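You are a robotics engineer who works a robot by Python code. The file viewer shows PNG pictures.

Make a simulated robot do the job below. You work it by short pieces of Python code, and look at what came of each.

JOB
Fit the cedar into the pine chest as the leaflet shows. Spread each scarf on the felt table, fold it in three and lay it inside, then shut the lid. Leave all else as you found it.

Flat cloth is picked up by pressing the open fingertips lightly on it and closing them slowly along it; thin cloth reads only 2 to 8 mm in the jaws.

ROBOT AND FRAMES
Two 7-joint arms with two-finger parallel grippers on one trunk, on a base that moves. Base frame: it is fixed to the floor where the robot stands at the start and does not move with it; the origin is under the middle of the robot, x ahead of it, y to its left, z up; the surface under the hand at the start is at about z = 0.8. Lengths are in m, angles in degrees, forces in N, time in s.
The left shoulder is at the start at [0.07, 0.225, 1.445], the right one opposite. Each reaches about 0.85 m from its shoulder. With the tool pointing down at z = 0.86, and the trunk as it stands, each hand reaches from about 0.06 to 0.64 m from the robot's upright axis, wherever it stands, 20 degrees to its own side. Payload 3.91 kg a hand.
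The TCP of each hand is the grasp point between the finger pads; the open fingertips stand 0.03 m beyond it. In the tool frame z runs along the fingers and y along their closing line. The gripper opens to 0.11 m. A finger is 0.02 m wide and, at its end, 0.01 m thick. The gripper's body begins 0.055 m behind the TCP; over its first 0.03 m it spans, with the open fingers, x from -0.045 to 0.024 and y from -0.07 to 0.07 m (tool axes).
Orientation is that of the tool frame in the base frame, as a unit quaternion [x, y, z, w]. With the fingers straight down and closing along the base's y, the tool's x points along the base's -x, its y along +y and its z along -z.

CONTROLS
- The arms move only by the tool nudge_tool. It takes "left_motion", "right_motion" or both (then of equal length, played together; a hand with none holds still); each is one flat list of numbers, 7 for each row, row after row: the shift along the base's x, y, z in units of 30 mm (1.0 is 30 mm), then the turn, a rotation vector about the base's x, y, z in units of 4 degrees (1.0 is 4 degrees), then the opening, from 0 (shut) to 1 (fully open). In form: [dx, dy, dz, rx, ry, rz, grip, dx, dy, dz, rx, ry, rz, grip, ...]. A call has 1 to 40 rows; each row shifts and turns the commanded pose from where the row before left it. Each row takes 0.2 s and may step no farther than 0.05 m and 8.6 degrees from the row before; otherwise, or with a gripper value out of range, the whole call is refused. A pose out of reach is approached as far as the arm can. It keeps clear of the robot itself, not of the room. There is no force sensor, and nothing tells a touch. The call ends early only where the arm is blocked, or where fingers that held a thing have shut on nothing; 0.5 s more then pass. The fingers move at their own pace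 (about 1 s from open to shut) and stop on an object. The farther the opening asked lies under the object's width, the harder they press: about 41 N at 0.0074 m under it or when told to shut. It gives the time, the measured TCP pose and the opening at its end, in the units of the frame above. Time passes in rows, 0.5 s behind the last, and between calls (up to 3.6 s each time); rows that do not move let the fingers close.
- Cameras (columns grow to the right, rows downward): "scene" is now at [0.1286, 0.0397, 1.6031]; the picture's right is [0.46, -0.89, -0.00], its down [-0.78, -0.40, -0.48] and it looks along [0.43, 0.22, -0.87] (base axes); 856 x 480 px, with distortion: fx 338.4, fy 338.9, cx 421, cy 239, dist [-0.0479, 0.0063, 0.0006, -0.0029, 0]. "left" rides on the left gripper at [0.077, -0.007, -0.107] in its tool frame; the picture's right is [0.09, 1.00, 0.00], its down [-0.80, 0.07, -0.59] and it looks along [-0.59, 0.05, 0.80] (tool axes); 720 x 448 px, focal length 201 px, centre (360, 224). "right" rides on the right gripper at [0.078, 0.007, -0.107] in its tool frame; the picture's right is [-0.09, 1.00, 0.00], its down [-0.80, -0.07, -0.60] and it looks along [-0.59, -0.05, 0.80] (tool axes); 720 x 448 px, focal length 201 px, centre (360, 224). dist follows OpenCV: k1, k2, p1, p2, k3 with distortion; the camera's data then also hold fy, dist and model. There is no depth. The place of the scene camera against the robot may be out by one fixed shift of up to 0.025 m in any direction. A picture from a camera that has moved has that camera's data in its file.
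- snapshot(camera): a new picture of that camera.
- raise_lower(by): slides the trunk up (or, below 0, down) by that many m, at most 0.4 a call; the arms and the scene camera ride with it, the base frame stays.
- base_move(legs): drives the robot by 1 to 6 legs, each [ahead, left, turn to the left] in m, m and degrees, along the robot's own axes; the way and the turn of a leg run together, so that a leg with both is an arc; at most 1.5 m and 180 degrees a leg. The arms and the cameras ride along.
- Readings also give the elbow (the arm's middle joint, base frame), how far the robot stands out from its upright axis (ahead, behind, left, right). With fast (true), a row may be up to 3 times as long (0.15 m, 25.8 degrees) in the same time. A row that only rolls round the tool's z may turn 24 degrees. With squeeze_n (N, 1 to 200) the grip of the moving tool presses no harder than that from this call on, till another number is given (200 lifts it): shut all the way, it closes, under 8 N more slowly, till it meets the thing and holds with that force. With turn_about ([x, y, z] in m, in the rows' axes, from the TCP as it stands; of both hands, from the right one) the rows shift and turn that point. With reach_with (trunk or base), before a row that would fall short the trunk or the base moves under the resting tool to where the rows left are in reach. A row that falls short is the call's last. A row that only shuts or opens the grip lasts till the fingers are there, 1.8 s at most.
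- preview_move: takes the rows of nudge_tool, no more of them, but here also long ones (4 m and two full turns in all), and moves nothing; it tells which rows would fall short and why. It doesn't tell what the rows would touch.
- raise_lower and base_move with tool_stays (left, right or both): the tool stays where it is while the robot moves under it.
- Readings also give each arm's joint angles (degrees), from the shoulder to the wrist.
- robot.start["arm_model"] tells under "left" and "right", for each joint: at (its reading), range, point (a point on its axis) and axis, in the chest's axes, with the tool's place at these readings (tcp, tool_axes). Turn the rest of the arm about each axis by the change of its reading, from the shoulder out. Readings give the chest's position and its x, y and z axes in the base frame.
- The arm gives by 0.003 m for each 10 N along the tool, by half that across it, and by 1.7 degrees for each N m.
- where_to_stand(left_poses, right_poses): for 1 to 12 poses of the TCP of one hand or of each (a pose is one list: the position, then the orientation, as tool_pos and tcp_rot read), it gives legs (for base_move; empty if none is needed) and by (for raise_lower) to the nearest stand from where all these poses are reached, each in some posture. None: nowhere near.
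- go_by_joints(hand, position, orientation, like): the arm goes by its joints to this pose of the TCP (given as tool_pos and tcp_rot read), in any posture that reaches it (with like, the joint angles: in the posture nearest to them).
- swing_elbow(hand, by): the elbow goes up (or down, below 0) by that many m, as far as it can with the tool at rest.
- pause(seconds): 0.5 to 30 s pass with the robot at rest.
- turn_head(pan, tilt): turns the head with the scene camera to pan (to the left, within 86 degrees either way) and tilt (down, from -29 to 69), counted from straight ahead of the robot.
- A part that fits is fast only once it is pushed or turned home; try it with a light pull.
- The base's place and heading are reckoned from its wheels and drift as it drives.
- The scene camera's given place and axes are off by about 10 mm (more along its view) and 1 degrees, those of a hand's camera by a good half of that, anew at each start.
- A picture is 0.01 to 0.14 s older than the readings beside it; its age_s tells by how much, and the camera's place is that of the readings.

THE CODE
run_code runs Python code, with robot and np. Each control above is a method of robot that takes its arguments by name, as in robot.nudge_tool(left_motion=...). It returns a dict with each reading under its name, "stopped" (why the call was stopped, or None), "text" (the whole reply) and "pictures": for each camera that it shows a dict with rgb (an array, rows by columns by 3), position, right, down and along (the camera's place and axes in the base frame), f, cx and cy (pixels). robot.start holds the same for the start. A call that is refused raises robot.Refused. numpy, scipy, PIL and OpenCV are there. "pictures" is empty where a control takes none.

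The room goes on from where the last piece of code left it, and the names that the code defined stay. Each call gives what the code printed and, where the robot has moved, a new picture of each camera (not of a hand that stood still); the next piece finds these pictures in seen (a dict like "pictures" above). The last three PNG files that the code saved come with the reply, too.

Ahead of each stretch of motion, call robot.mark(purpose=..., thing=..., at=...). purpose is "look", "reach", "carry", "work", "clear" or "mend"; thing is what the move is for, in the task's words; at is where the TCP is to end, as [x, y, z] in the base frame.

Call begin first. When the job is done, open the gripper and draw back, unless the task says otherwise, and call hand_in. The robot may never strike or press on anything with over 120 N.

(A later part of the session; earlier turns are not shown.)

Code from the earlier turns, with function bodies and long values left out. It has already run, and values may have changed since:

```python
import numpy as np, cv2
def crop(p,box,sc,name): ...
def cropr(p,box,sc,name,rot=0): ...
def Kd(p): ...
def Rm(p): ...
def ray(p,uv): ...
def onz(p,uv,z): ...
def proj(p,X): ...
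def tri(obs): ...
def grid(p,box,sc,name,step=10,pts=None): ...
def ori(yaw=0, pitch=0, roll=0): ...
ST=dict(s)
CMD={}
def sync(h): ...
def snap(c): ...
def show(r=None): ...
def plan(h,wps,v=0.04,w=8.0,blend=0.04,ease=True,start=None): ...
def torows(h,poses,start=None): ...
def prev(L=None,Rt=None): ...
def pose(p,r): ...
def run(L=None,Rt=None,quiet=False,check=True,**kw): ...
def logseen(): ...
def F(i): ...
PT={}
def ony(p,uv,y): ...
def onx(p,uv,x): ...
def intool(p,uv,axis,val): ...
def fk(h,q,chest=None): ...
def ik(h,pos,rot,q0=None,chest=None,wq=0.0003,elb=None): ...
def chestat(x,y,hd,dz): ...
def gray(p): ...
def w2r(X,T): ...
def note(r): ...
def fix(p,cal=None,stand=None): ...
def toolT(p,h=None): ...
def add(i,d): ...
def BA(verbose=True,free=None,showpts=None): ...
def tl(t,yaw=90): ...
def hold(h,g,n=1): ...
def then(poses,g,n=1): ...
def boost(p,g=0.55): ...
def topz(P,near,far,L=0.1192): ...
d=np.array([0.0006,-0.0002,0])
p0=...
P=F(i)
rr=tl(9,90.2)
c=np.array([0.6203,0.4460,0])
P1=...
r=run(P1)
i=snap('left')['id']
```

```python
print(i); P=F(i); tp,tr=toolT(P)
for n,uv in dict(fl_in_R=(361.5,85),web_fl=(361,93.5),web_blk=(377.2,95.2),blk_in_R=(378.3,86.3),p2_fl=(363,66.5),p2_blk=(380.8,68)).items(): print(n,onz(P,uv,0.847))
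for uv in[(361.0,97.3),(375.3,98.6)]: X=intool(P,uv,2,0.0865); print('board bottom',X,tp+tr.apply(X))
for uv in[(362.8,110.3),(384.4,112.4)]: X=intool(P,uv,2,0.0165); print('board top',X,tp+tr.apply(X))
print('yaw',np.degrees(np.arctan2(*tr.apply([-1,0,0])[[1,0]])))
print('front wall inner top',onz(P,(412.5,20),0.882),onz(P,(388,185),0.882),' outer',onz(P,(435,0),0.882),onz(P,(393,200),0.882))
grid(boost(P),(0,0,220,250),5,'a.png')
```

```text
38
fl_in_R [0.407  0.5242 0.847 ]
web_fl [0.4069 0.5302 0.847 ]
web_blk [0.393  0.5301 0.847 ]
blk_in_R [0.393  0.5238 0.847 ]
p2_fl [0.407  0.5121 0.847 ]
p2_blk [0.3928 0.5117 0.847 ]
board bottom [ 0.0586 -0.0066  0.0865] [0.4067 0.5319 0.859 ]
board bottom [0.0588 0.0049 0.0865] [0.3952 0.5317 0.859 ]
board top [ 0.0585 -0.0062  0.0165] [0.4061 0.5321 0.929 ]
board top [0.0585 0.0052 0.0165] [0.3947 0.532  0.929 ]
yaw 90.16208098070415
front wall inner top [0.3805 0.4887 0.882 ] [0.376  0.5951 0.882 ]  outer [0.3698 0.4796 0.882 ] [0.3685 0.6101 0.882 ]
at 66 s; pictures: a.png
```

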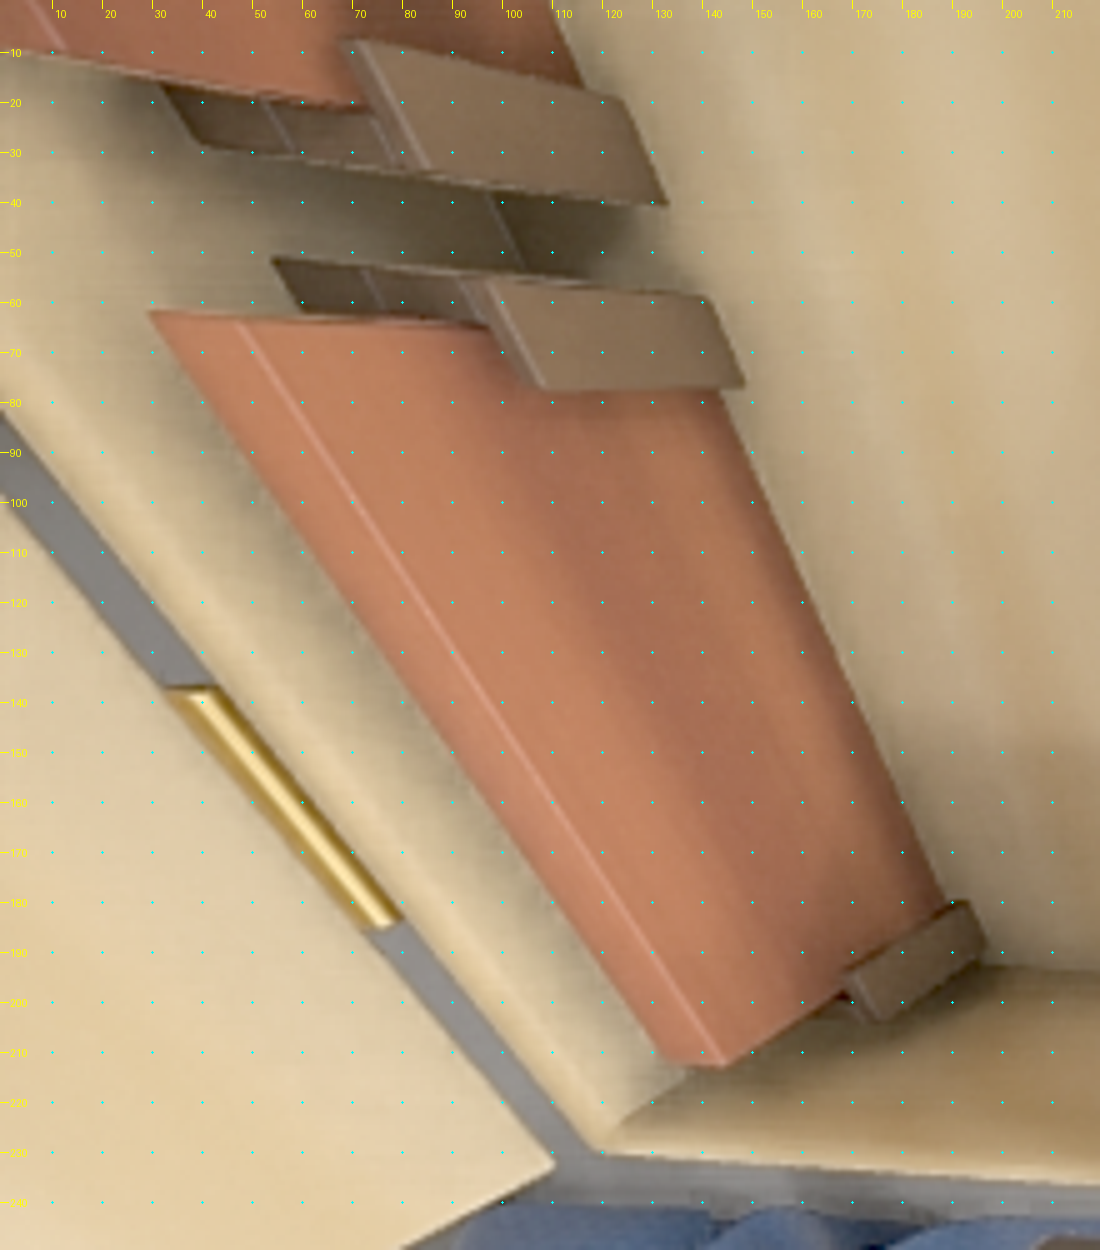

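```python
def zerr(): return ST['left_tool_pos'][2]-CMD['left'][0][2]
robot.mark(purpose='work',thing='third cedar board into the front-left slots',at=[0.3985,0.5895,0.895])
p0=CMD['left'][0].copy(); rr=ori(90.25); d=np.array([-0.001,-0.0006,0]); c=p0+d; c[2]=0
r=run([(c+[0,0,z],rr,0) for z in(0.939,0.935,0.9315,0.928)])
if zerr()<0.0018:
    r=run([(c+[0,0,z],rr,0) for z in(0.921,0.913,0.905,0.900,0.897)])
    r=run([(c+[0,0,z],rr,0) for z in(0.894,0.891,0.888,0.885)])
    r=run([(c+[0,0,z],rr,0) for z in(0.890,0.894,0.8955,0.8965)])
```

```text
stopped: None | t 66.9 | base [-0.002, -0.0022, -24.8] trunk [-0.87, 0.07] out [0.26, 0.26, 0.75, 0.68]
left [0.3979, 0.5904, 0.9283] [0.708, -0.706, 0.001, 0.0] w 0.0107 err mm [-0.6  1.   0.3] deg [-0.1 -0.1 -0.1] j [1.5, 19.8, 82.0, 76.4, 12.5, -96.4, 20.2] elb [0.218, 0.279, 1.1]
right [-0.2292, -0.5643, 0.9307] [-0.001, 1.0, 0.0, 0.001] w 0.11 err mm [-0.3  1.2  1.4] deg [-0.  -0.   0.1] j [-3.1, 1.9, 90.7, 98.2, 17.9, -100.7, -133.2] elb [-0.059, -0.254, 1.076]
pics {'scene': 26, 'right': 27, 'left': 38}
stopped: None | t 68.3 | base [-0.002, -0.0022, -24.8] trunk [-0.87, 0.07] out [0.26, 0.26, 0.75, 0.68]
left [0.3981, 0.5904, 0.8975] [0.708, -0.706, 0.001, -0.001] w 0.0107 err mm [-0.4  1.   0.5] deg [ 0.  -0.2 -0.1] j [2.3, 19.6, 82.7, 71.6, 12.2, -91.4, 19.8] elb [0.221, 0.277, 1.1]
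right [-0.2292, -0.5643, 0.9307] [-0.001, 1.0, 0.0, 0.001] w 0.11 err mm [-0.3  1.2  1.4] deg [-0.  -0.   0.1] j [-3.1, 1.9, 90.7, 98.2, 17.9, -100.7, -133.2] elb [-0.059, -0.254, 1.076]
pics {'scene': 26, 'right': 27, 'left': 38}
stopped: None | t 69.3 | base [-0.002, -0.0022, -24.8] trunk [-0.87, 0.07] out [0.26, 0.26, 0.75, 0.68]
left [0.3979, 0.5905, 0.8943] [0.708, -0.706, 0.001, -0.002] w 0.0107 err mm [-0.6  1.1  9.3] deg [ 0.1 -0.2 -0.1] j [2.6, 20.1, 82.9, 70.1, 12.1, -90.3, 19.7] elb [0.223, 0.279, 1.101]
right [-0.2305, -0.5664, 0.9288] [-0.001, 1.0, 0.001, 0.001] w 0.11 err mm [-1.6 -0.9 -0.5] deg [0.1 0.  0.1] j [-3.1, 1.9, 90.7, 98.1, 17.9, -100.6, -133.3] elb [-0.059, -0.254, 1.077]
pics {'scene': 26, 'right': 27, 'left': 38}
stopped: None | t 70.3 | base [-0.002, -0.0022, -24.8] trunk [-0.87, 0.07] out [0.26, 0.26, 0.75, 0.68]
left [0.3982, 0.5901, 0.8968] [0.708, -0.706, 0.001, 0.0] w 0.0107 err mm [-0.3  0.7  0.3] deg [-0.1 -0.1 -0.1] j [2.4, 19.6, 82.7, 71.6, 12.3, -91.3, 19.7] elb [0.221, 0.277, 1.099]
right [-0.2292, -0.5643, 0.9309] [-0.001, 1.0, 0.0, 0.001] w 0.11 err mm [-0.3  1.2  1.6] deg [-0.  -0.   0.1] j [-3.2, 1.9, 90.7, 98.2, 17.9, -100.7, -133.2] elb [-0.059, -0.254, 1.076]
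pics {'scene': 26, 'right': 27, 'left': 38}
at 70 s; pictures: scene, left
```

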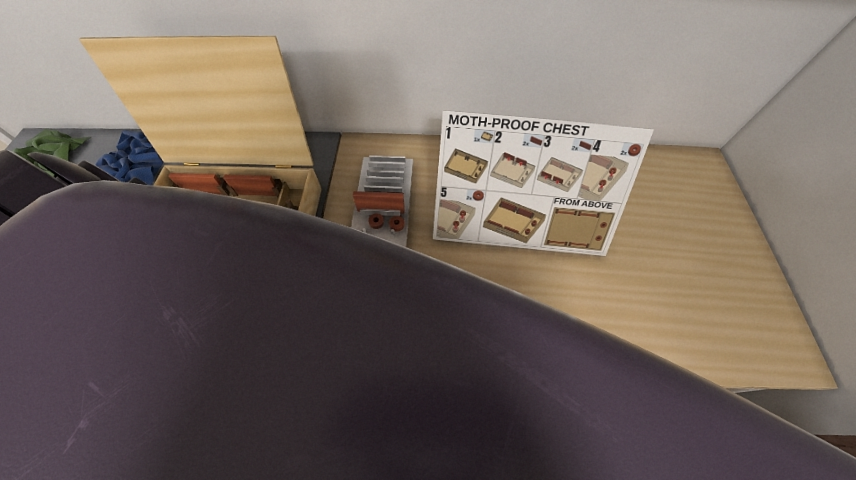

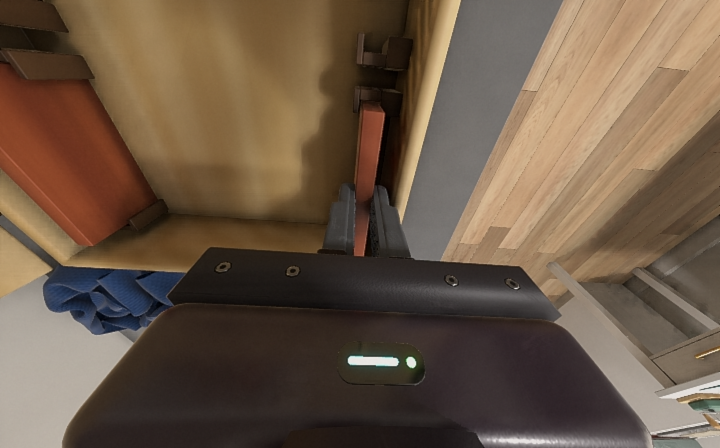

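```python
r=run([(c+[0,0,0.8925],rr,0),(c+[0,0,0.8925],rr,0.17)],quiet=True)
robot.mark(purpose='reach',thing='fourth cedar board',at=[0.584,0.116,0.896])
P1=plan('left',[(c+[0,0,0.945],None,None,0.025),((0.46,0.40,0.955),None,0.29),((0.5837,0.1152,0.95),ori(90.1),None),((0.5837,0.1152,0.896),None,None,0.02)],v=0.048,blend=0.025)
r=run(then(P1,0.0)); assert 0.009<ST['left_grip_width']<0.013
robot.mark(purpose='carry',thing='fourth cedar board',at=[0.399,0.4445,0.895])
P1=plan('left',[((0.5837,0.1152,0.993),None,None,0.03),((0.44,0.36,0.993),ori(90.2),None),((0.3990,0.4437,0.985),ori(90.25),None),((0.3990,0.4437,0.945),None,None,0.02)],v=0.045,blend=0.03)
r=run(P1)
i=snap('left')['id']; grid(boost(F(i)),(330,60,410,140),13,'a.png',step=5)
```

```text
stopped: None | t 76.8 | base [-0.002, -0.0022, -24.8] trunk [-0.87, 0.07] out [0.54, 0.26, 0.4, 0.68]
left [0.5839, 0.1163, 0.8966] [0.708, -0.706, 0.001, 0.002] w 0.0107 err mm [0.2 1.1 0.6] deg [-0.2  0.1  0.1] j [9.9, 3.7, 11.1, 83.3, 27.8, -94.1, 75.8] elb [0.232, 0.166, 1.084]
right [-0.2297, -0.5655, 0.9301] [-0.001, 1.0, 0.0, 0.001] w 0.11 err mm [-0.8  0.   0.8] deg [-0.  -0.   0.1] j [-3.1, 2.0, 90.9, 98.2, 17.8, -100.7, -133.4] elb [-0.059, -0.254, 1.076]
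pics {'scene': 26, 'right': 27, 'left': 38}
stopped: None | t 80.2 | base [-0.002, -0.0022, -24.8] trunk [-0.87, 0.07] out [0.26, 0.26, 0.62, 0.68]
left [0.398, 0.4453, 0.9455] [0.708, -0.706, 0.001, 0.001] w 0.0107 err mm [-1.   1.6  0.5] deg [-0.2 -0.  -0.1] j [-5.8, 0.2, 65.3, 104.8, 23.7, -103.8, 26.7] elb [0.146, 0.201, 1.076]
right [-0.2296, -0.565, 0.9305] [-0.001, 1.0, 0.0, 0.001] w 0.11 err mm [-0.7  0.5  1.2] deg [-0.  -0.   0.1] j [-3.2, 1.9, 90.7, 98.2, 17.9, -100.7, -133.2] elb [-0.059, -0.254, 1.076]
pics {'scene': 26, 'right': 27, 'left': 38}
at 80 s; pictures: scene, left, a.png
```

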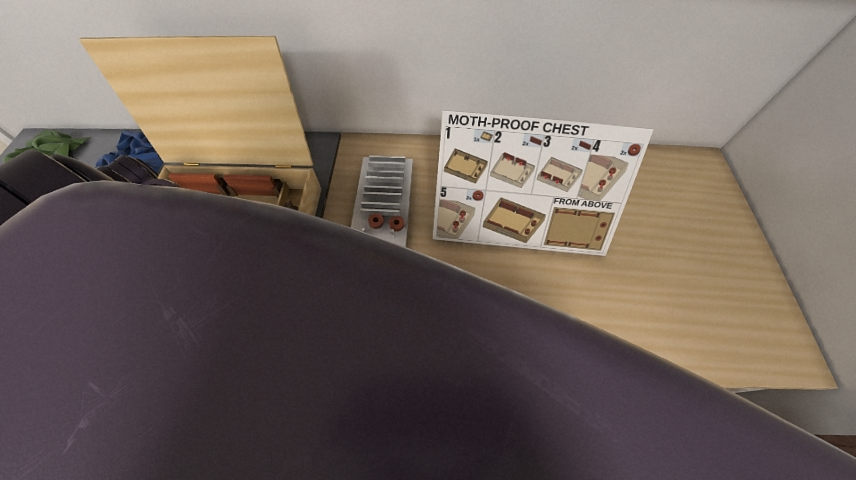

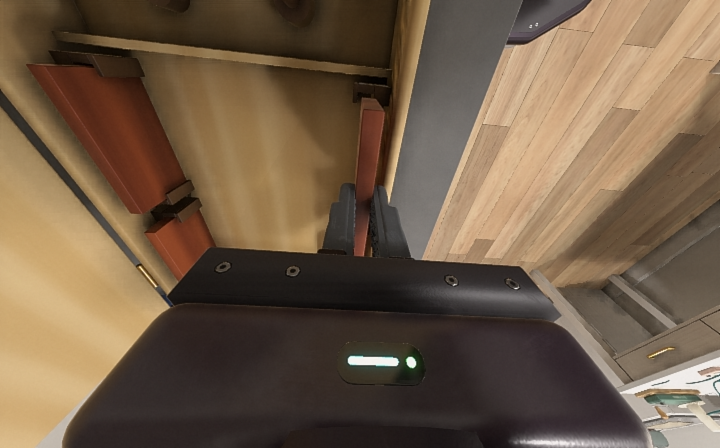

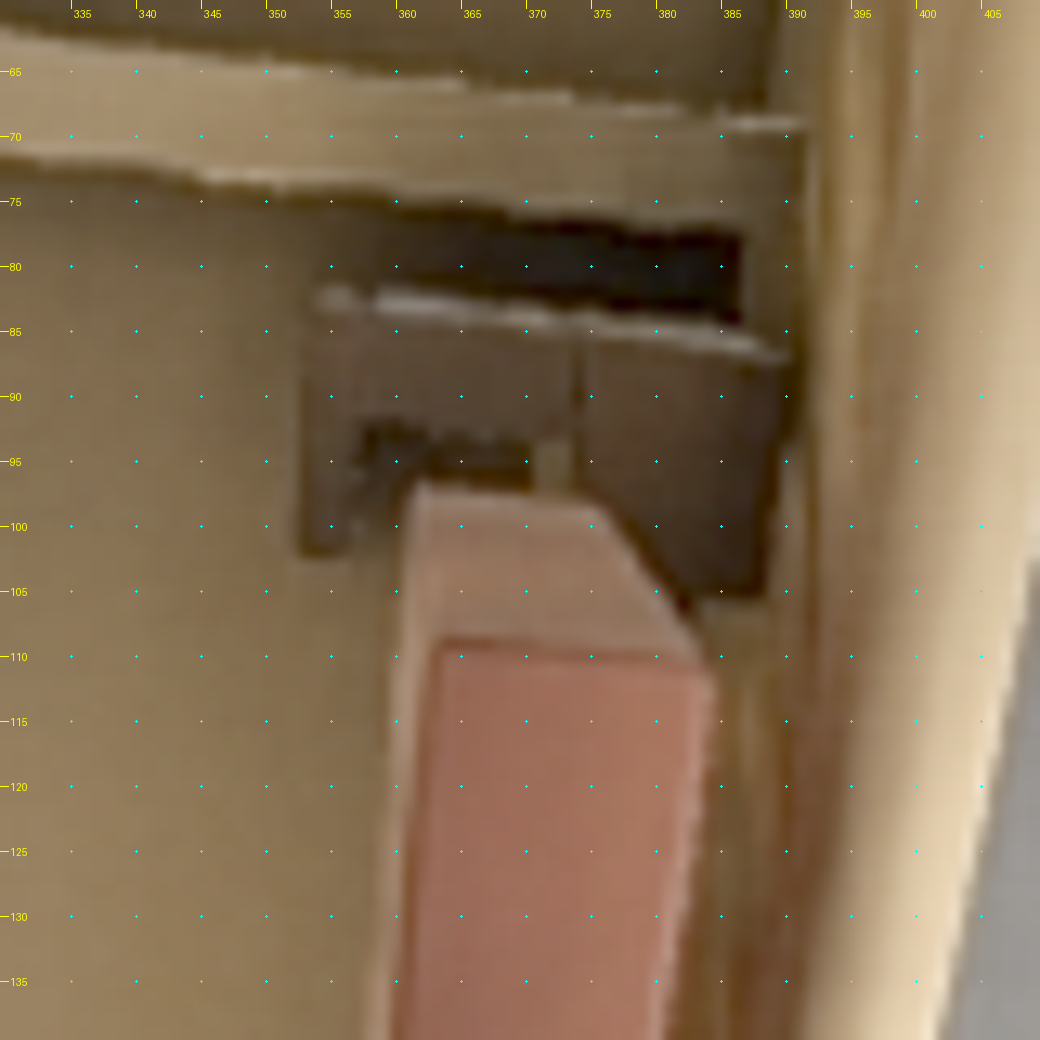

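```python
print(i); P=F(i); tp,tr=toolT(P)
A=np.array([onz(P,uv,0.847) for uv in[(357.3,91.8),(373.6,93.5)]]); B=np.array([tp+tr.apply(intool(P,uv,2,0.0865)) for uv in[(361.0,96.6),(375.4,98.2)]])
print(A,B,'yaw',np.degrees(np.arctan2(*tr.apply([-1,0,0])[[1,0]])))
d=np.array([A[:,0].mean()-B[:,0].mean(),A[:,1].mean()+0.001-B[:,1].mean(),0]); print(d); assert np.abs(d).max()<0.004
robot.mark(purpose='work',thing='fourth cedar board into the front-right slots',at=[0.400,0.4435,0.894])
rr=ori(90.3); c=CMD['left'][0]+d; c[2]=0
r=run([(c+[0,0,z],rr,0) for z in(0.939,0.935,0.9315,0.928)])
if zerr()<0.0018:
    r=run([(c+[0,0,z],rr,0) for z in(0.921,0.913,0.905,0.899,0.895,0.891,0.887)])
i=snap('left')['id']; grid(boost(F(i)),(330,60,410,140),10,'a.png',step=5)
```

```text
39
[[0.4082 0.3838 0.847 ]
 [0.3943 0.3837 0.847 ]] [[0.4049 0.386  0.8592]
 [0.3932 0.386  0.8592]] yaw 90.16208162922307
[ 0.0022 -0.0013  0.    ]
stopped: None | t 81.4 | base [-0.002, -0.0022, -24.8] trunk [-0.87, 0.07] out [0.26, 0.26, 0.62, 0.68]
left [0.401, 0.4442, 0.9288] [0.708, -0.706, 0.001, 0.002] w 0.0107 err mm [-0.2  1.8  0.8] deg [-0.2  0.1 -0.1] j [-4.8, -0.3, 65.4, 102.2, 23.8, -101.1, 26.4] elb [0.15, 0.197, 1.075]
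right [-0.2296, -0.5651, 0.9304] [-0.001, 1.0, 0.0, 0.001] w 0.11 err mm [-0.7  0.4  1.1] deg [-0.  -0.   0.1] j [-3.2, 1.9, 90.7, 98.2, 17.9, -100.7, -133.2] elb [-0.059, -0.254, 1.076]
pics {'scene': 26, 'right': 27, 'left': 39}
stopped: None | t 83.1 | base [-0.002, -0.0022, -24.8] trunk [-0.87, 0.07] out [0.26, 0.26, 0.62, 0.68]
left [0.4002, 0.4439, 0.8943] [0.708, -0.706, 0.002, 0.001] w 0.0107 err mm [-1.   1.5  7.3] deg [-0.2 -0.1 -0.1] j [-2.5, -1.4, 67.1, 96.7, 23.4, -95.1, 24.6] elb [0.158, 0.187, 1.075]
right [-0.2311, -0.5665, 0.929] [-0.001, 1.0, 0.001, 0.002] w 0.11 err mm [-2.2 -1.  -0.3] deg [ 0.1 -0.1  0.1] j [-3.1, 1.9, 90.7, 98.1, 17.9, -100.6, -133.3] elb [-0.059, -0.254, 1.077]
pics {'scene': 26, 'right': 27, 'left': 39}
at 83 s; pictures: scene, left, a.png
```

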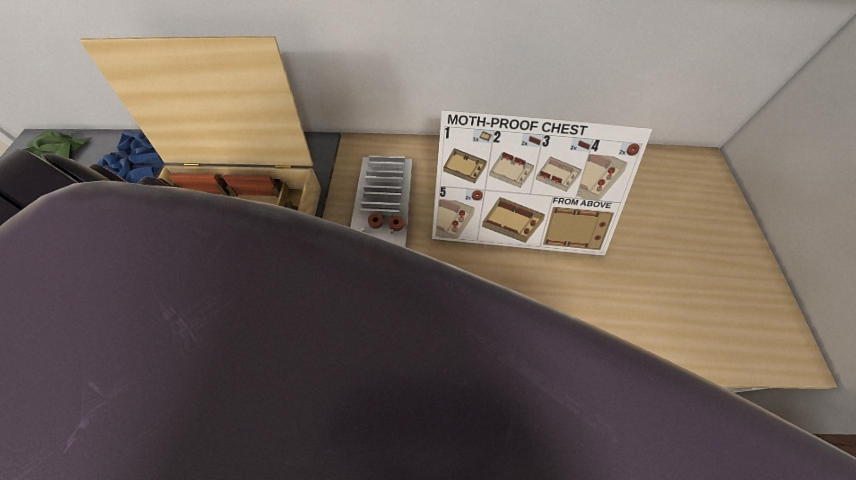

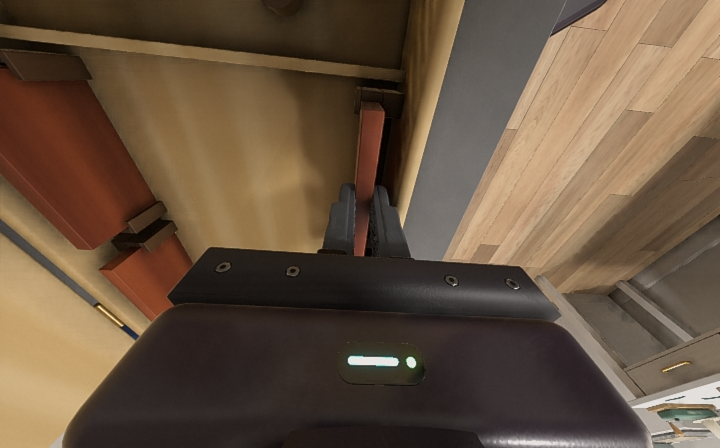

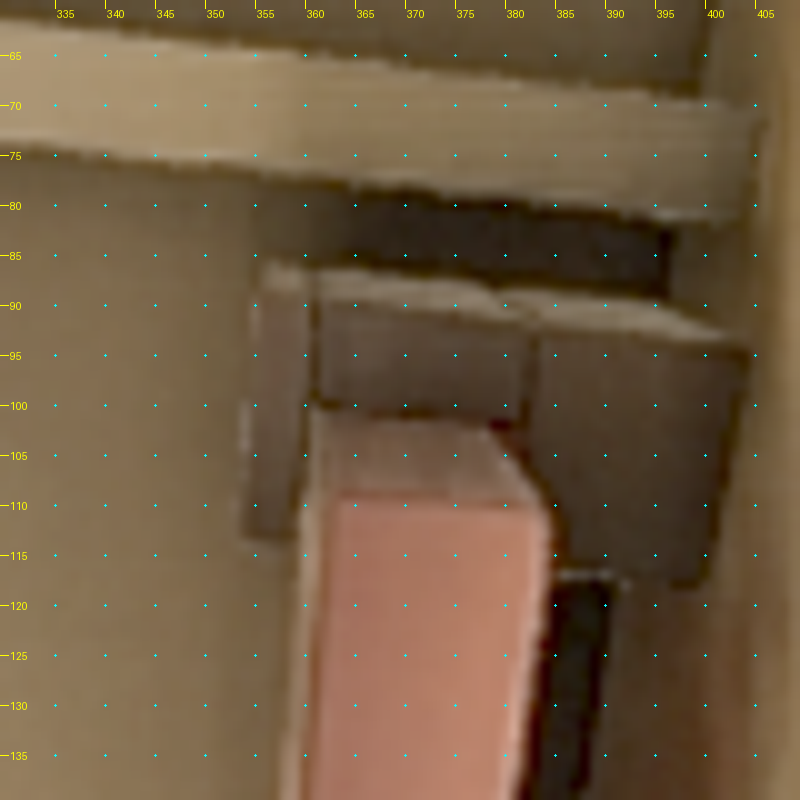

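```python
P=F(8)
print('ring A dia',np.linalg.norm(onz(P,(382,96),0.824)-onz(P,(413.5,92),0.824)),np.linalg.norm(onz(P,(400,75),0.824)-onz(P,(396.5,111.8),0.824)),'hole',np.linalg.norm(onz(P,(399,87.5),0.824)-onz(P,(397.5,101.3),0.824)))
print('rail top',[onz(P,uv,z) for z in(0.82,0.83) for uv in[(300.5,65.5),(305,66),(305,155),(309.5,154)]],'rail foot',onz(P,(308.3,66.5),0.81),onz(P,(311,150),0.81))
print('rail corner',tri([(F(8),(305,66)),(F(0),(499,238.5))]),tri([(F(8),(309,154.5)),(F(5),(302.8,235.5))]))
print('peg1',tri([(F(35),(638.3,23)),(F(4),(701,191.5)),(F(1),(673.5,200.5))]),[onz(F(35),(638.3,23),z) for z in(0.865,0.87)], 'dia',np.linalg.norm(onz(F(35),(643,12),0.868)-onz(F(35),(632,35),0.868)))
print('peg2',[onz(F(35),(476,2),z) for z in(0.865,0.87)])
print('collar1 edge',onz(F(35),(567,56.5),0.823),onz(F(35),(597,8),0.823),onz(F(35),(552,58),0.808))
def clear(c,yaw,obs,w=0.047,t=0.0095):
    u=np.array([-np.sin(np.radians(yaw)),np.cos(np.radians(yaw))]); n=np.array([u[1],-u[0]]); m=1
    for sg in(1,-1):
        pts=np.array([c+sg*u*(w/2+a)+n*b for a in np.linspace(0,t,4) for b in np.linspace(-0.01,0.01,11)])
        for o,rad in obs: m=min(m,(np.linalg.norm(pts-o,axis=1)-rad).min())
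        k=(pts[:,1]>0.062)&(pts[:,1]<0.17)
        if k.any(): m=min(m,0.568-pts[k,0].max())
    return m
pins=[(PT[n][:2],0.004) for n in('pinB','pinC','pinD')]; rg={k:PT['ring'+k][:2] for k in'ABCD'}
for k,others in[('B','CD'),('C','D'),('D','C'),('C',''),('D','')]:
    print(k,others,[(y,round(1000*clear(rg[k],y,pins+[(rg[o],0.02) for o in others],w=0.044),1)) for y in range(-60,91,10)])
```

```text
ring A dia 0.03798107739626229 0.037514736585671254 hole 0.014114460018194025
rail top [array([0.5776, 0.0671, 0.82  ]), array([0.5725, 0.067 , 0.82  ]), array([0.5785, 0.1696, 0.82  ]), array([0.5719, 0.1675, 0.82  ]), array([0.5753, 0.0671, 0.83  ]), array([0.5704, 0.067 , 0.83  ]), array([0.5761, 0.1661, 0.83  ]), array([0.5698, 0.164 , 0.83  ])] rail foot [0.5707 0.0671 0.81  ] [0.5715 0.1648 0.81  ]
rail corner (array([0.5685, 0.0662, 0.8394]), [0.0007918385456694739, 0.0007918385456694534]) (array([0.5702, 0.1647, 0.8332]), [0.0010140350645973055, 0.001014035064597235])
peg1 (array([0.4609, 0.3316, 0.8676]), [0.001146996924414651, 0.0005367900602672908, 0.0006281665384368098]) [array([0.46  , 0.3305, 0.865 ]), array([0.4643, 0.3316, 0.87  ])] dia 0.010181088191283922
peg2 [array([0.562, 0.33 , 0.865]), array([0.5636, 0.3311, 0.87  ])]
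collar1 edge [0.4622 0.3443 0.823 ] [0.4598 0.3161 0.823 ] [0.4639 0.3446 0.808 ]
B CD [(-60, np.float64(0.7)), (-50, np.float64(5.5)), (-40, np.float64(9.7)), (-30, np.float64(13.7)), (-20, np.float64(17.9)), (-10, np.float64(22.1)), (0, np.float64(23.6)), (10, np.float64(19.6)), (20, np.float64(15.5)), (30, np.float64(11.3)), (40, np.float64(7.1)), (50, np.float64(3.2)), (60, np.float64(-0.9)), (70, np.float64(-3.9)), (80, np.float64(-3.6)), (90, np.float64(-2.9))]
C D [(-60, np.float64(-7.3)), (-50, np.float64(-5.6)), (-40, np.float64(-3.0)), (-30, np.float64(-1.0)), (-20, np.float64(-1.5)), (-10, np.float64(-0.3)), (0, np.float64(-0.3)), (10, np.float64(-1.6)), (20, np.float64(-0.8)), (30, np.float64(1.1)), (40, np.float64(-3.1)), (50, np.float64(-2.8)), (60, np.float64(-7.3)), (70, np.float64(-8.1)), (80, np.float64(-7.8)), (90, np.float64(-6.5))]
D C [(-60, np.float64(-12.1)), (-50, np.float64(-10.4)), (-40, np.float64(-7.7)), (-30, np.float64(-4.2)), (-20, np.float64(-1.5)), (-10, np.float64(-0.3)), (0, np.float64(-0.3)), (10, np.float64(-1.6)), (20, np.float64(-0.8)), (30, np.float64(-4.2)), (40, np.float64(-7.7)), (50, np.float64(-10.4)), (60, np.float64(-12.1)), (70, np.float64(-12.9)), (80, np.float64(-12.6)), (90, np.float64(-11.3))]
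C  [(-60, np.float64(-7.3)), (-50, np.float64(-5.6)), (-40, np.float64(-3.0)), (-30, np.float64(0.5)), (-20, np.float64(4.8)), (-10, np.float64(9.6)), (0, np.float64(13.3)), (10, np.float64(9.3)), (20, np.float64(5.2)), (30, np.float64(1.1)), (40, np.float64(-3.1)), (50, np.float64(-2.8)), (60, np.float64(-7.3)), (70, np.float64(-8.1)), (80, np.float64(-7.8)), (90, np.float64(-6.5))]
D  [(-60, np.float64(-12.1)), (-50, np.float64(-10.4)), (-40, np.float64(-7.7)), (-30, np.float64(-4.2)), (-20, np.float64(-0.0)), (-10, np.float64(4.8)), (0, np.float64(10.2)), (10, np.float64(4.8)), (20, np.float64(-0.0)), (30, np.float64(-4.2)), (40, np.float64(-7.7)), (50, np.float64(-10.4)), (60, np.float64(-12.1)), (70, np.float64(-12.9)), (80, np.float64(-12.6)), (90, np.float64(-11.3))]
at 83 s; pictures: none, as the robot has not moved
```

```python
robot.mark(purpose='clear',thing='fourth cedar board',at=[0.40,0.4435,0.945])
r=run([(c+[0,0,0.8925],rr,0),(c+[0,0,0.8925],rr,0.17)],quiet=True)
robot.mark(purpose='reach',thing='first cedar ring',at=[0.461,0.082,0.843])
a=np.array([0.4612,0.0808,0])
P1=plan('left',[(c+[0,0,0.945],None,None,0.025),((0.44,0.25,0.945),ori(90),0.48),(a+[0,0,0.91],None,None),(a+[0,0,0.843],None,None,0.02)],v=0.048,blend=0.03)
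r=run(then(P1,0.0)); assert 0.034<ST['left_grip_width']<0.040
GR=np.array(ST['left_tool_pos']); ig=snap('left')['id']
robot.mark(purpose='carry',thing='first cedar ring',at=[0.461,0.3315,0.856])
P1=plan('left',[(a+[0,0,0.89],None,None,0.025),((0.461,0.17,0.955),None,None),((0.4615,0.3300,0.965),None,None)],v=0.045,blend=0.035)
r=run(P1)
i=snap('left')['id']; grid(boost(F(i)),(320,130,410,240),11,'a.png',step=5); grid(boost(F(i)),(230,120,320,230),10,'b.png',step=5)
```

```text
stopped: None | t 89.2 | base [-0.002, -0.0022, -24.8] trunk [-0.87, 0.07] out [0.44, 0.26, 0.32, 0.68]
left [0.4609, 0.0819, 0.8438] [0.708, -0.706, 0.001, 0.0] w 0.0357 err mm [-0.3  1.1  0.8] deg [-0.1 -0.1  0.2] j [-10.1, -2.9, 3.3, 96.8, 30.5, -85.8, 80.9] elb [0.123, 0.176, 1.076]
right [-0.2301, -0.5659, 0.9299] [-0.001, 1.0, 0.0, 0.001] w 0.11 err mm [-1.2 -0.4  0.6] deg [-0.  -0.   0.1] j [-3.1, 1.9, 90.8, 98.2, 17.9, -100.7, -133.3] elb [-0.059, -0.254, 1.076]
pics {'scene': 26, 'right': 27, 'left': 40}
stopped: None | t 92.0 | base [-0.002, -0.0022, -24.8] trunk [-0.87, 0.07] out [0.34, 0.26, 0.54, 0.68]
left [0.4614, 0.3311, 0.9654] [0.708, -0.706, 0.001, 0.0] w 0.0357 err mm [-0.1  1.1  0.4] deg [-0.1 -0.1  0.2] j [-9.1, 1.5, 42.6, 111.2, 26.2, -107.0, 47.7] elb [0.137, 0.208, 1.077]
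right [-0.2295, -0.5652, 0.9303] [-0.001, 1.0, 0.0, 0.001] w 0.11 err mm [-0.6  0.3  1. ] deg [-0.  -0.   0.1] j [-3.1, 1.9, 90.7, 98.1, 17.9, -100.6, -133.3] elb [-0.059, -0.254, 1.077]
pics {'scene': 26, 'right': 27, 'left': 41}
at 92 s; pictures: scene, left, a.png, b.png
```

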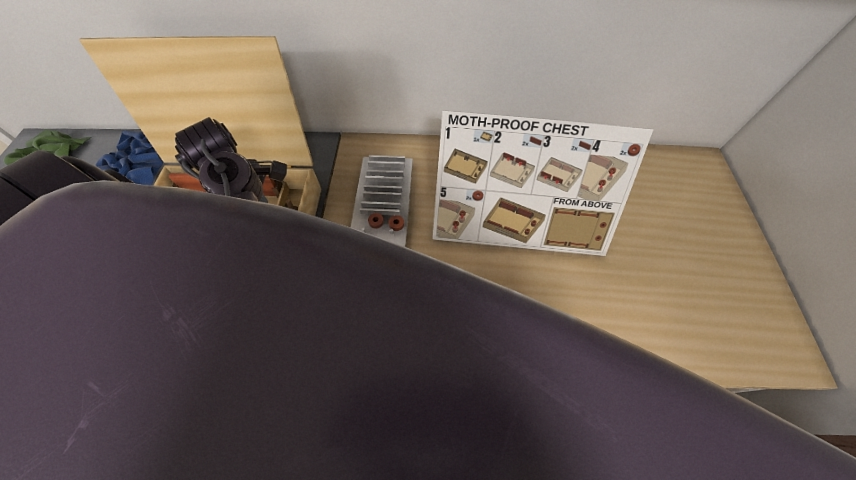

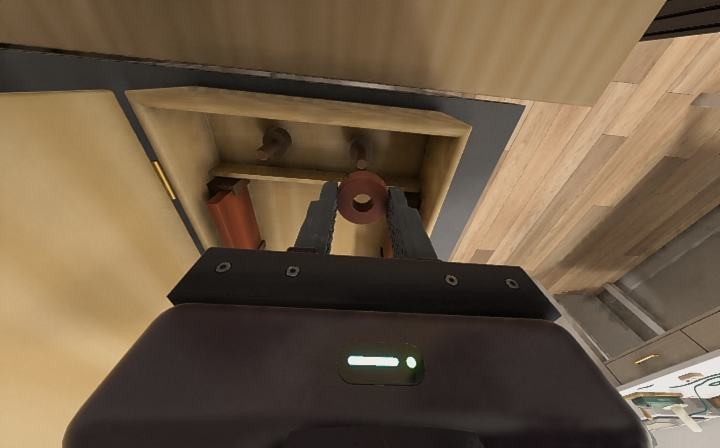

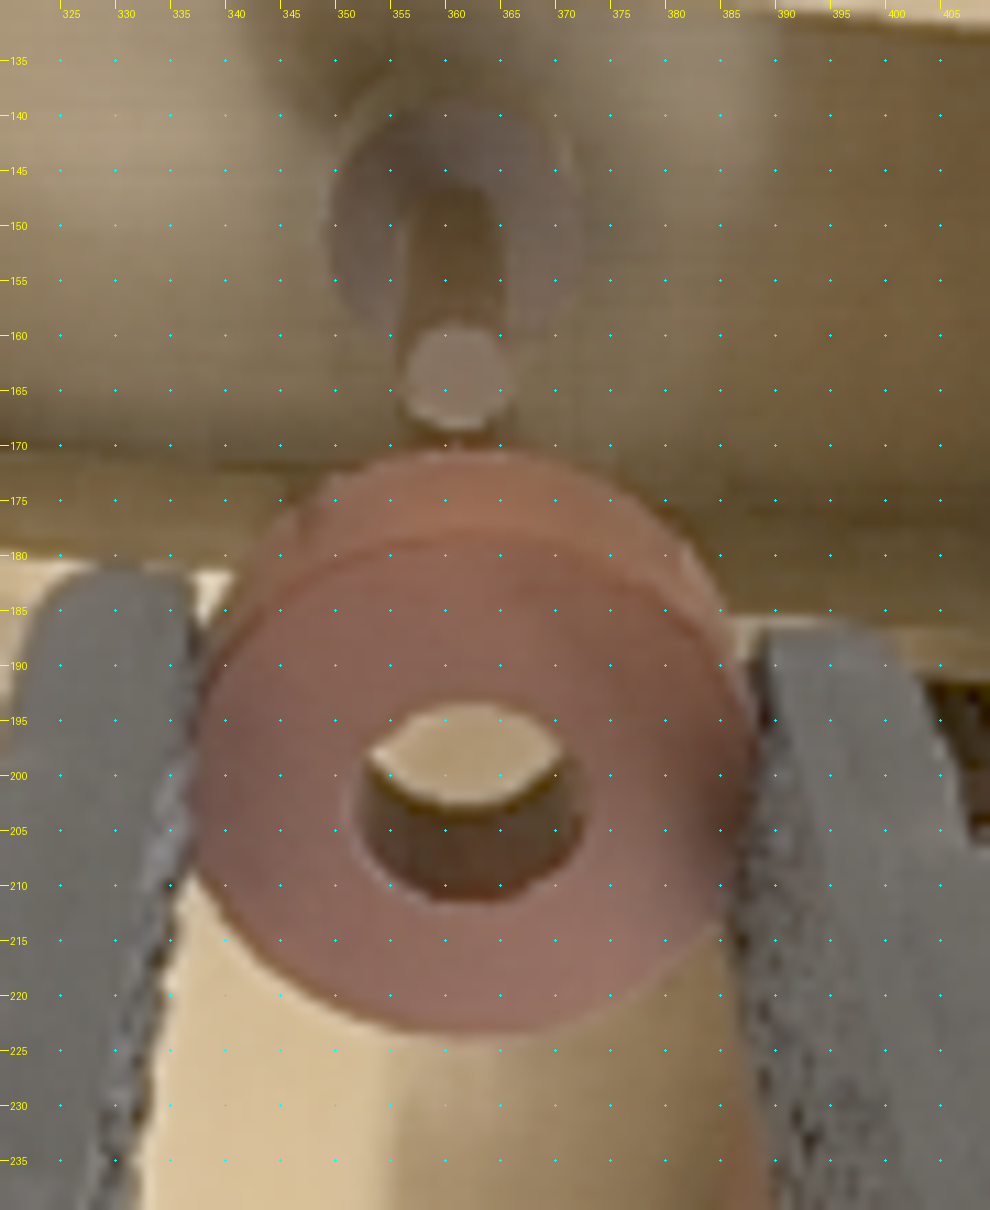

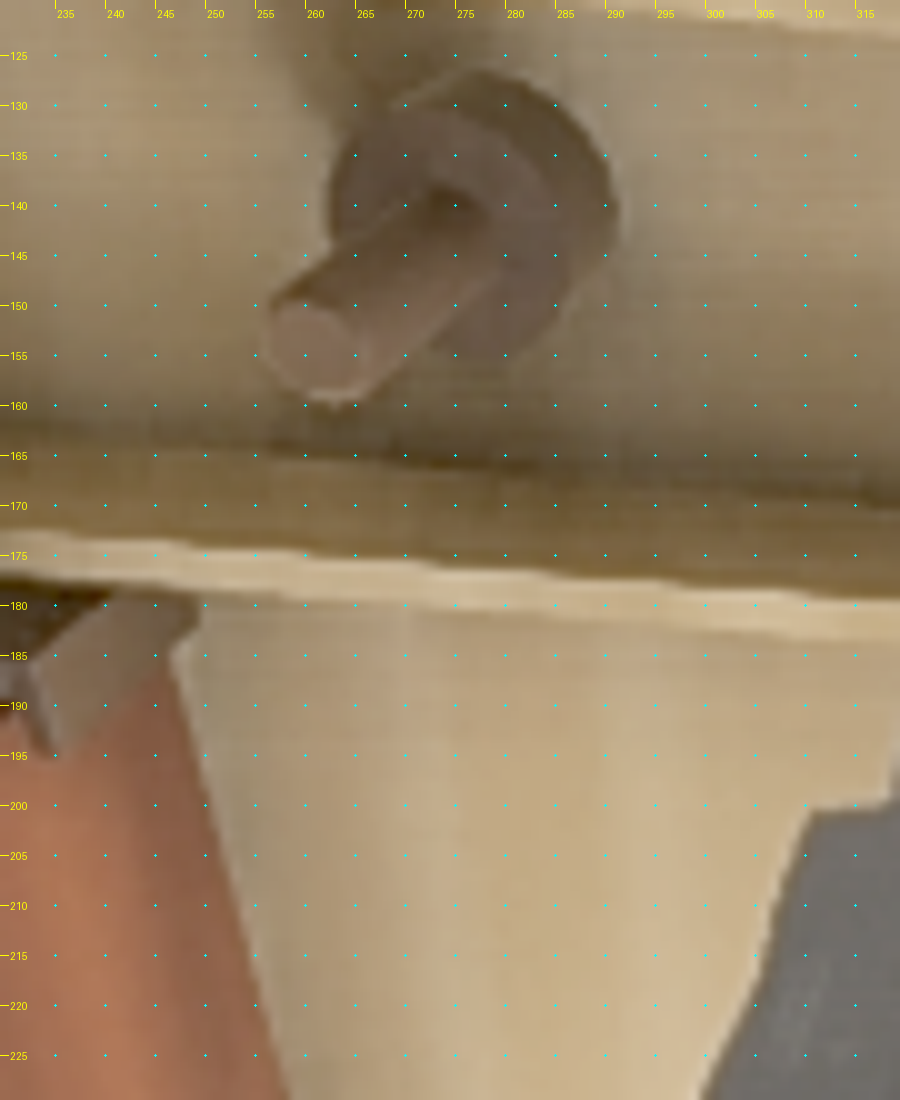

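```python
print(i); P=F(i); tp,tr=toolT(P)
peg1,e=tri([(P,(361.2,163.8)),(F(35),(638.3,23))]); print(peg1,e)
print('peg1',onz(P,(361.2,163.8),peg1[2]),'peg2',onz(P,(261.3,154.7),peg1[2]),tri([(P,(261.3,154.7)),(F(35),(476,2))]))
print('peg dia',np.linalg.norm(onz(P,(356.2,163.8),peg1[2])-onz(P,(366.2,163.8),peg1[2])),'collar',onz(P,(360.8,150.7),0.823),onz(P,(274.5,143),0.823))
def ringtool(P,near,far,left,right,z):
    return [intool(P,uv,2,z) for uv in(near,far,left,right)]
for z in(0.018,0.02,0.022):
    o=ringtool(P,(363,178),(361,223.8),(337,200),(388,203),z); h=ringtool(P,(362.6,193.2),(361.6,211.6),(351.8,202),(372.8,203),z)
    print(z,'outer',(o[0][0]+o[1][0])/2,o[0][0]-o[1][0],'hole',(h[0][0]+h[1][0])/2,(h[2][1]+h[3][1])/2,h[0][0]-h[1][0],h[3][1]-h[2][1])
print('bottom near edge',intool(P,(362,170.3),2,0.034))
```

```text
42
[0.4626 0.331  0.8679] [0.00020612178065105058, 0.00020612178065104525]
peg1 [0.4627 0.3308 0.8679] peg2 [0.5627 0.331  0.8679] (array([0.5628, 0.3308, 0.8679]), [0.00020791888306696915, 0.00020791888306707289])
peg dia 0.010235670837185955 collar [0.4629 0.3312 0.823 ] [0.5649 0.3319 0.823 ]
0.018 outer 0.001502270947326998 0.037001107282865216 hole 0.001523495481638014 -0.001041775946907967 0.014953382494038062 0.014765320338825376
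0.02 outer 0.0003144454068310619 0.037608994530585076 hole 0.000336018636754018 -0.0009036907033828402 0.015199050021199145 0.015007898212883411
0.022 outer -0.0008733801336648639 0.03821688177830493 hole -0.000851458208129964 -0.0007656054598577152 0.015444717548360229 0.015250476086941443
bottom near edge [ 0.0187 -0.0028  0.034 ]
at 92 s; pictures: none, as the robot has not moved
```

```python
robot.mark(purpose='work',thing='first cedar ring onto the near peg',at=[0.462,0.331,0.856])
c1=CMD['left'][0]+[0.0005,0,0]; c1[2]=0
r=run([(c1+[0,0,z],ori(90),0) for z in(0.95,0.925,0.91,0.903,0.897)])
if zerr()<0.002: r=run([(c1+[0,0,z],ori(90),0) for z in(0.885,0.872,0.863,0.858,0.854)])
i=snap('left')['id']; grid(boost(F(i)),(310,150,420,250),8,'a.png',step=5)
```

```text
stopped: None | t 93.3 | base [-0.002, -0.0022, -24.8] trunk [-0.87, 0.07] out [0.34, 0.26, 0.54, 0.68]
left [0.461, 0.3314, 0.8972] [0.708, -0.706, 0.001, 0.0] w 0.0357 err mm [-1.   1.4  0.2] deg [-0.1 -0.1  0.2] j [-6.3, -3.2, 45.0, 101.8, 26.2, -95.5, 43.8] elb [0.14, 0.18, 1.075]
right [-0.2294, -0.5654, 0.9303] [-0.001, 1.0, 0.0, 0.001] w 0.11 err mm [-0.5  0.1  1. ] deg [-0.  -0.   0.1] j [-3.1, 1.9, 90.7, 98.1, 17.9, -100.6, -133.3] elb [-0.059, -0.254, 1.077]
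pics {'scene': 26, 'right': 27, 'left': 42}
stopped: None | t 94.6 | base [-0.002, -0.0022, -24.8] trunk [-0.87, 0.07] out [0.34, 0.26, 0.54, 0.68]
left [0.4611, 0.3313, 0.8612] [0.708, -0.706, 0.002, -0.002] w 0.0357 err mm [-0.9  1.3  7.2] deg [-0.  -0.3  0.2] j [-3.6, -4.8, 47.4, 95.3, 25.4, -89.0, 42.0] elb [0.149, 0.167, 1.075]
right [-0.2313, -0.5663, 0.9292] [-0.001, 1.0, 0.001, 0.002] w 0.11 err mm [-2.4 -0.8 -0.1] deg [ 0.1 -0.1  0.1] j [-3.1, 1.9, 90.7, 98.1, 17.9, -100.5, -133.3] elb [-0.059, -0.254, 1.077]
pics {'scene': 26, 'right': 27, 'left': 42}
at 95 s; pictures: scene, left, a.png
```

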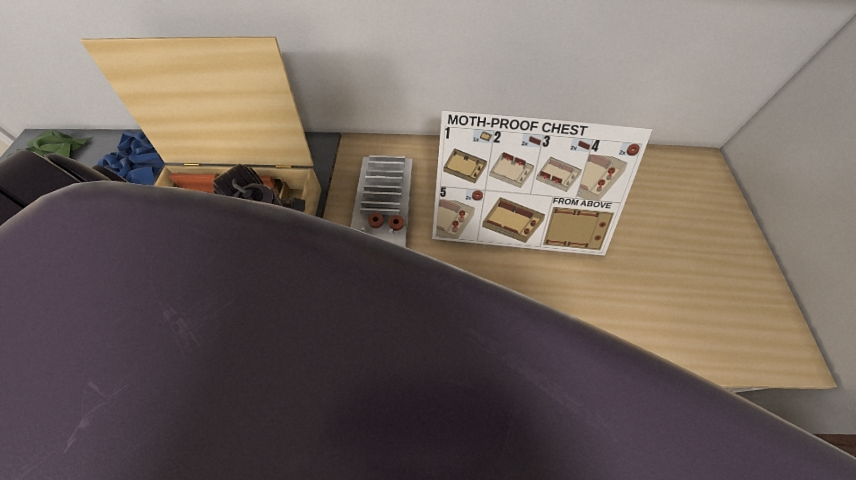

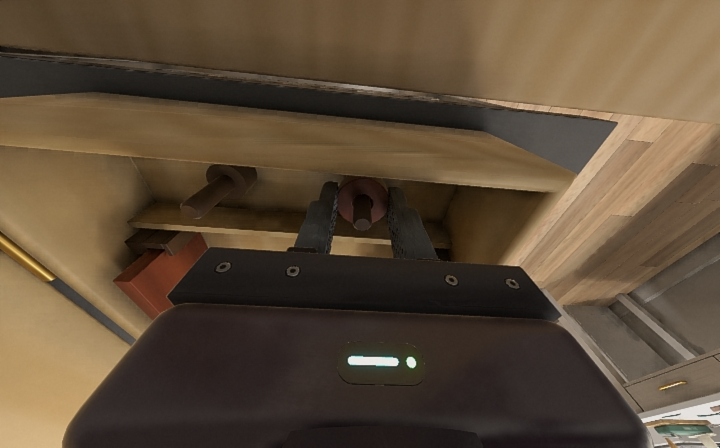

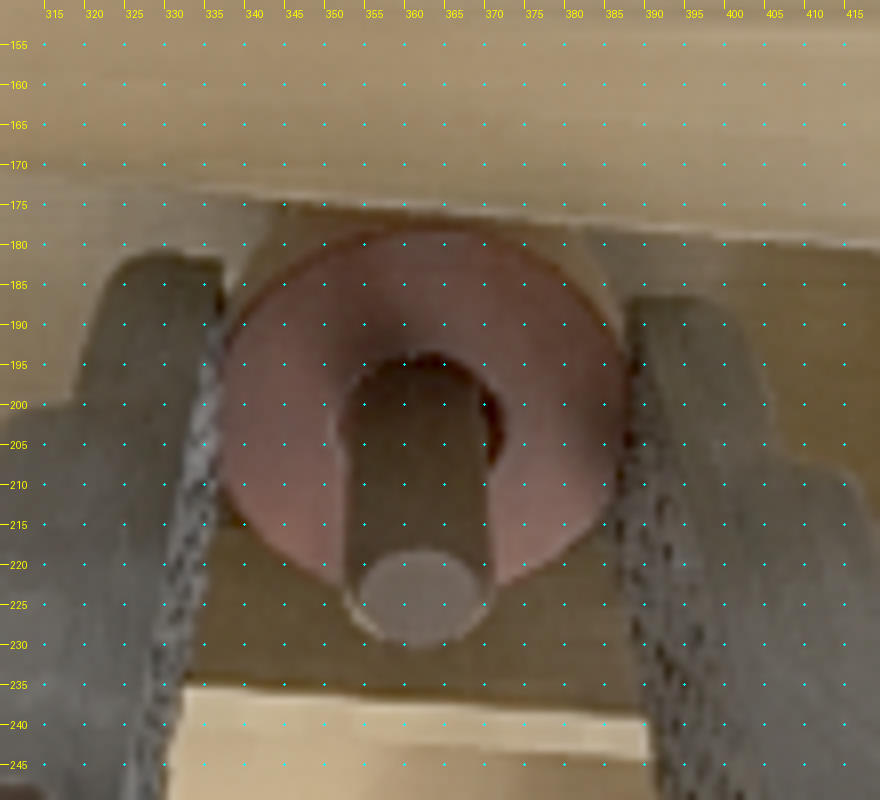

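```python
def ring_next(name,prevc,zrel,src,yaw,opening,dst,zh=0.955):
    robot.mark(purpose='clear',thing='cedar ring',at=[float(prevc[0]),float(prevc[1]),0.93])
    run([(prevc+[0,0,zrel],ori(90),0),(prevc+[0,0,zrel],ori(90),0.43)],quiet=True)
    robot.mark(purpose='reach',thing=name,at=[float(src[0]),float(src[1]),0.843])
    a=np.array([src[0],src[1]-0.001,0])
    mid=(prevc+a)/2
    P1=plan('left',[(prevc+[0,0,0.935],None,None,0.03),(a+[0,0.0,0.925],ori(yaw),opening),(a+[0,0,0.865],None,None,0.03)],v=0.048,blend=0.025)
    run(P1); return a
def ring_take(name,a,yaw,dst,zh=0.955,d=(0,0)):
    a=a+[d[0],d[1],0]
    run(then(plan('left',[(a+[0,0,0.843],None,None,0.011)],ease=False),0.0)); assert 0.034<ST['left_grip_width']<0.040
    robot.mark(purpose='carry',thing=name,at=[float(dst[0]),float(dst[1]),0.86])
    b=np.array([dst[0],dst[1],zh])
    run(plan('left',[(a+[0,0,0.90],None,None,0.028),((a[0]*0.7+b[0]*0.3,a[1]*0.7+b[1]*0.3,0.945),ori(yaw*0.6+36),None),(b,ori(90),None)],v=0.045,blend=0.03))
    i=snap('left')['id']; grid(boost(F(i)),(320,130,410,240),11,'a.png',step=5); return i
a=ring_next('second cedar ring',c1,0.8595,PT['ringB'],40,0.44,None)
a=a+0
i=ring_take('second cedar ring',a,40,(0.5625,0.3305))
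```

```text
stopped: None | t 98.2 | base [-0.002, -0.0022, -24.8] trunk [-0.87, 0.07] out [0.44, 0.26, 0.39, 0.68]
left [0.4885, 0.1481, 0.8658] [-0.34, 0.94, 0.001, -0.001] w 0.0478 err mm [-0.3  0.1  0.8] deg [ 0.1  0.1 -0.2] j [-8.7, -2.7, 17.4, 99.1, 12.7, -90.2, 34.4] elb [0.131, 0.178, 1.076]
right [-0.2298, -0.5657, 0.93] [-0.001, 1.0, 0.0, 0.001] w 0.11 err mm [-0.9 -0.2  0.7] deg [-0.  -0.   0.1] j [-3.1, 1.9, 90.8, 98.1, 17.9, -100.6, -133.3] elb [-0.059, -0.254, 1.077]
pics {'scene': 26, 'right': 27, 'left': 43}
stopped: None | t 100.3 | base [-0.002, -0.0022, -24.8] trunk [-0.87, 0.07] out [0.44, 0.26, 0.39, 0.68]
left [0.4883, 0.1486, 0.8435] [-0.34, 0.94, 0.0, -0.002] w 0.036 err mm [-0.5  0.6  0.5] deg [-0.1  0.2 -0.2] j [-8.0, -3.6, 18.5, 95.2, 12.3, -86.6, 33.7] elb [0.132, 0.173, 1.076]
right [-0.2298, -0.5657, 0.93] [-0.001, 1.0, 0.0, 0.001] w 0.11 err mm [-0.9 -0.2  0.7] deg [-0.  -0.   0.1] j [-3.1, 1.9, 90.8, 98.1, 17.9, -100.6, -133.3] elb [-0.059, -0.254, 1.077]
pics {'scene': 26, 'right': 27, 'left': 43}
stopped: None | t 102.9 | base [-0.002, -0.0022, -24.8] trunk [-0.87, 0.07] out [0.43, 0.26, 0.59, 0.68]
left [0.5625, 0.3319, 0.9555] [0.708, -0.706, 0.0, 0.0] w 0.036 err mm [0.  1.4 0.5] deg [-0.  -0.   0.2] j [5.6, 12.1, 37.3, 90.5, 27.2, -103.7, 50.0] elb [0.23, 0.224, 1.088]
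right [-0.2297, -0.5652, 0.9304] [-0.001, 1.0, 0.0, 0.001] w 0.11 err mm [-0.8  0.3  1.1] deg [-0.  -0.   0.1] j [-3.1, 1.9, 90.9, 98.1, 17.9, -100.6, -133.4] elb [-0.059, -0.254, 1.077]
pics {'scene': 26, 'right': 27, 'left': 43}
at 103 s; pictures: scene, left, a.png
```

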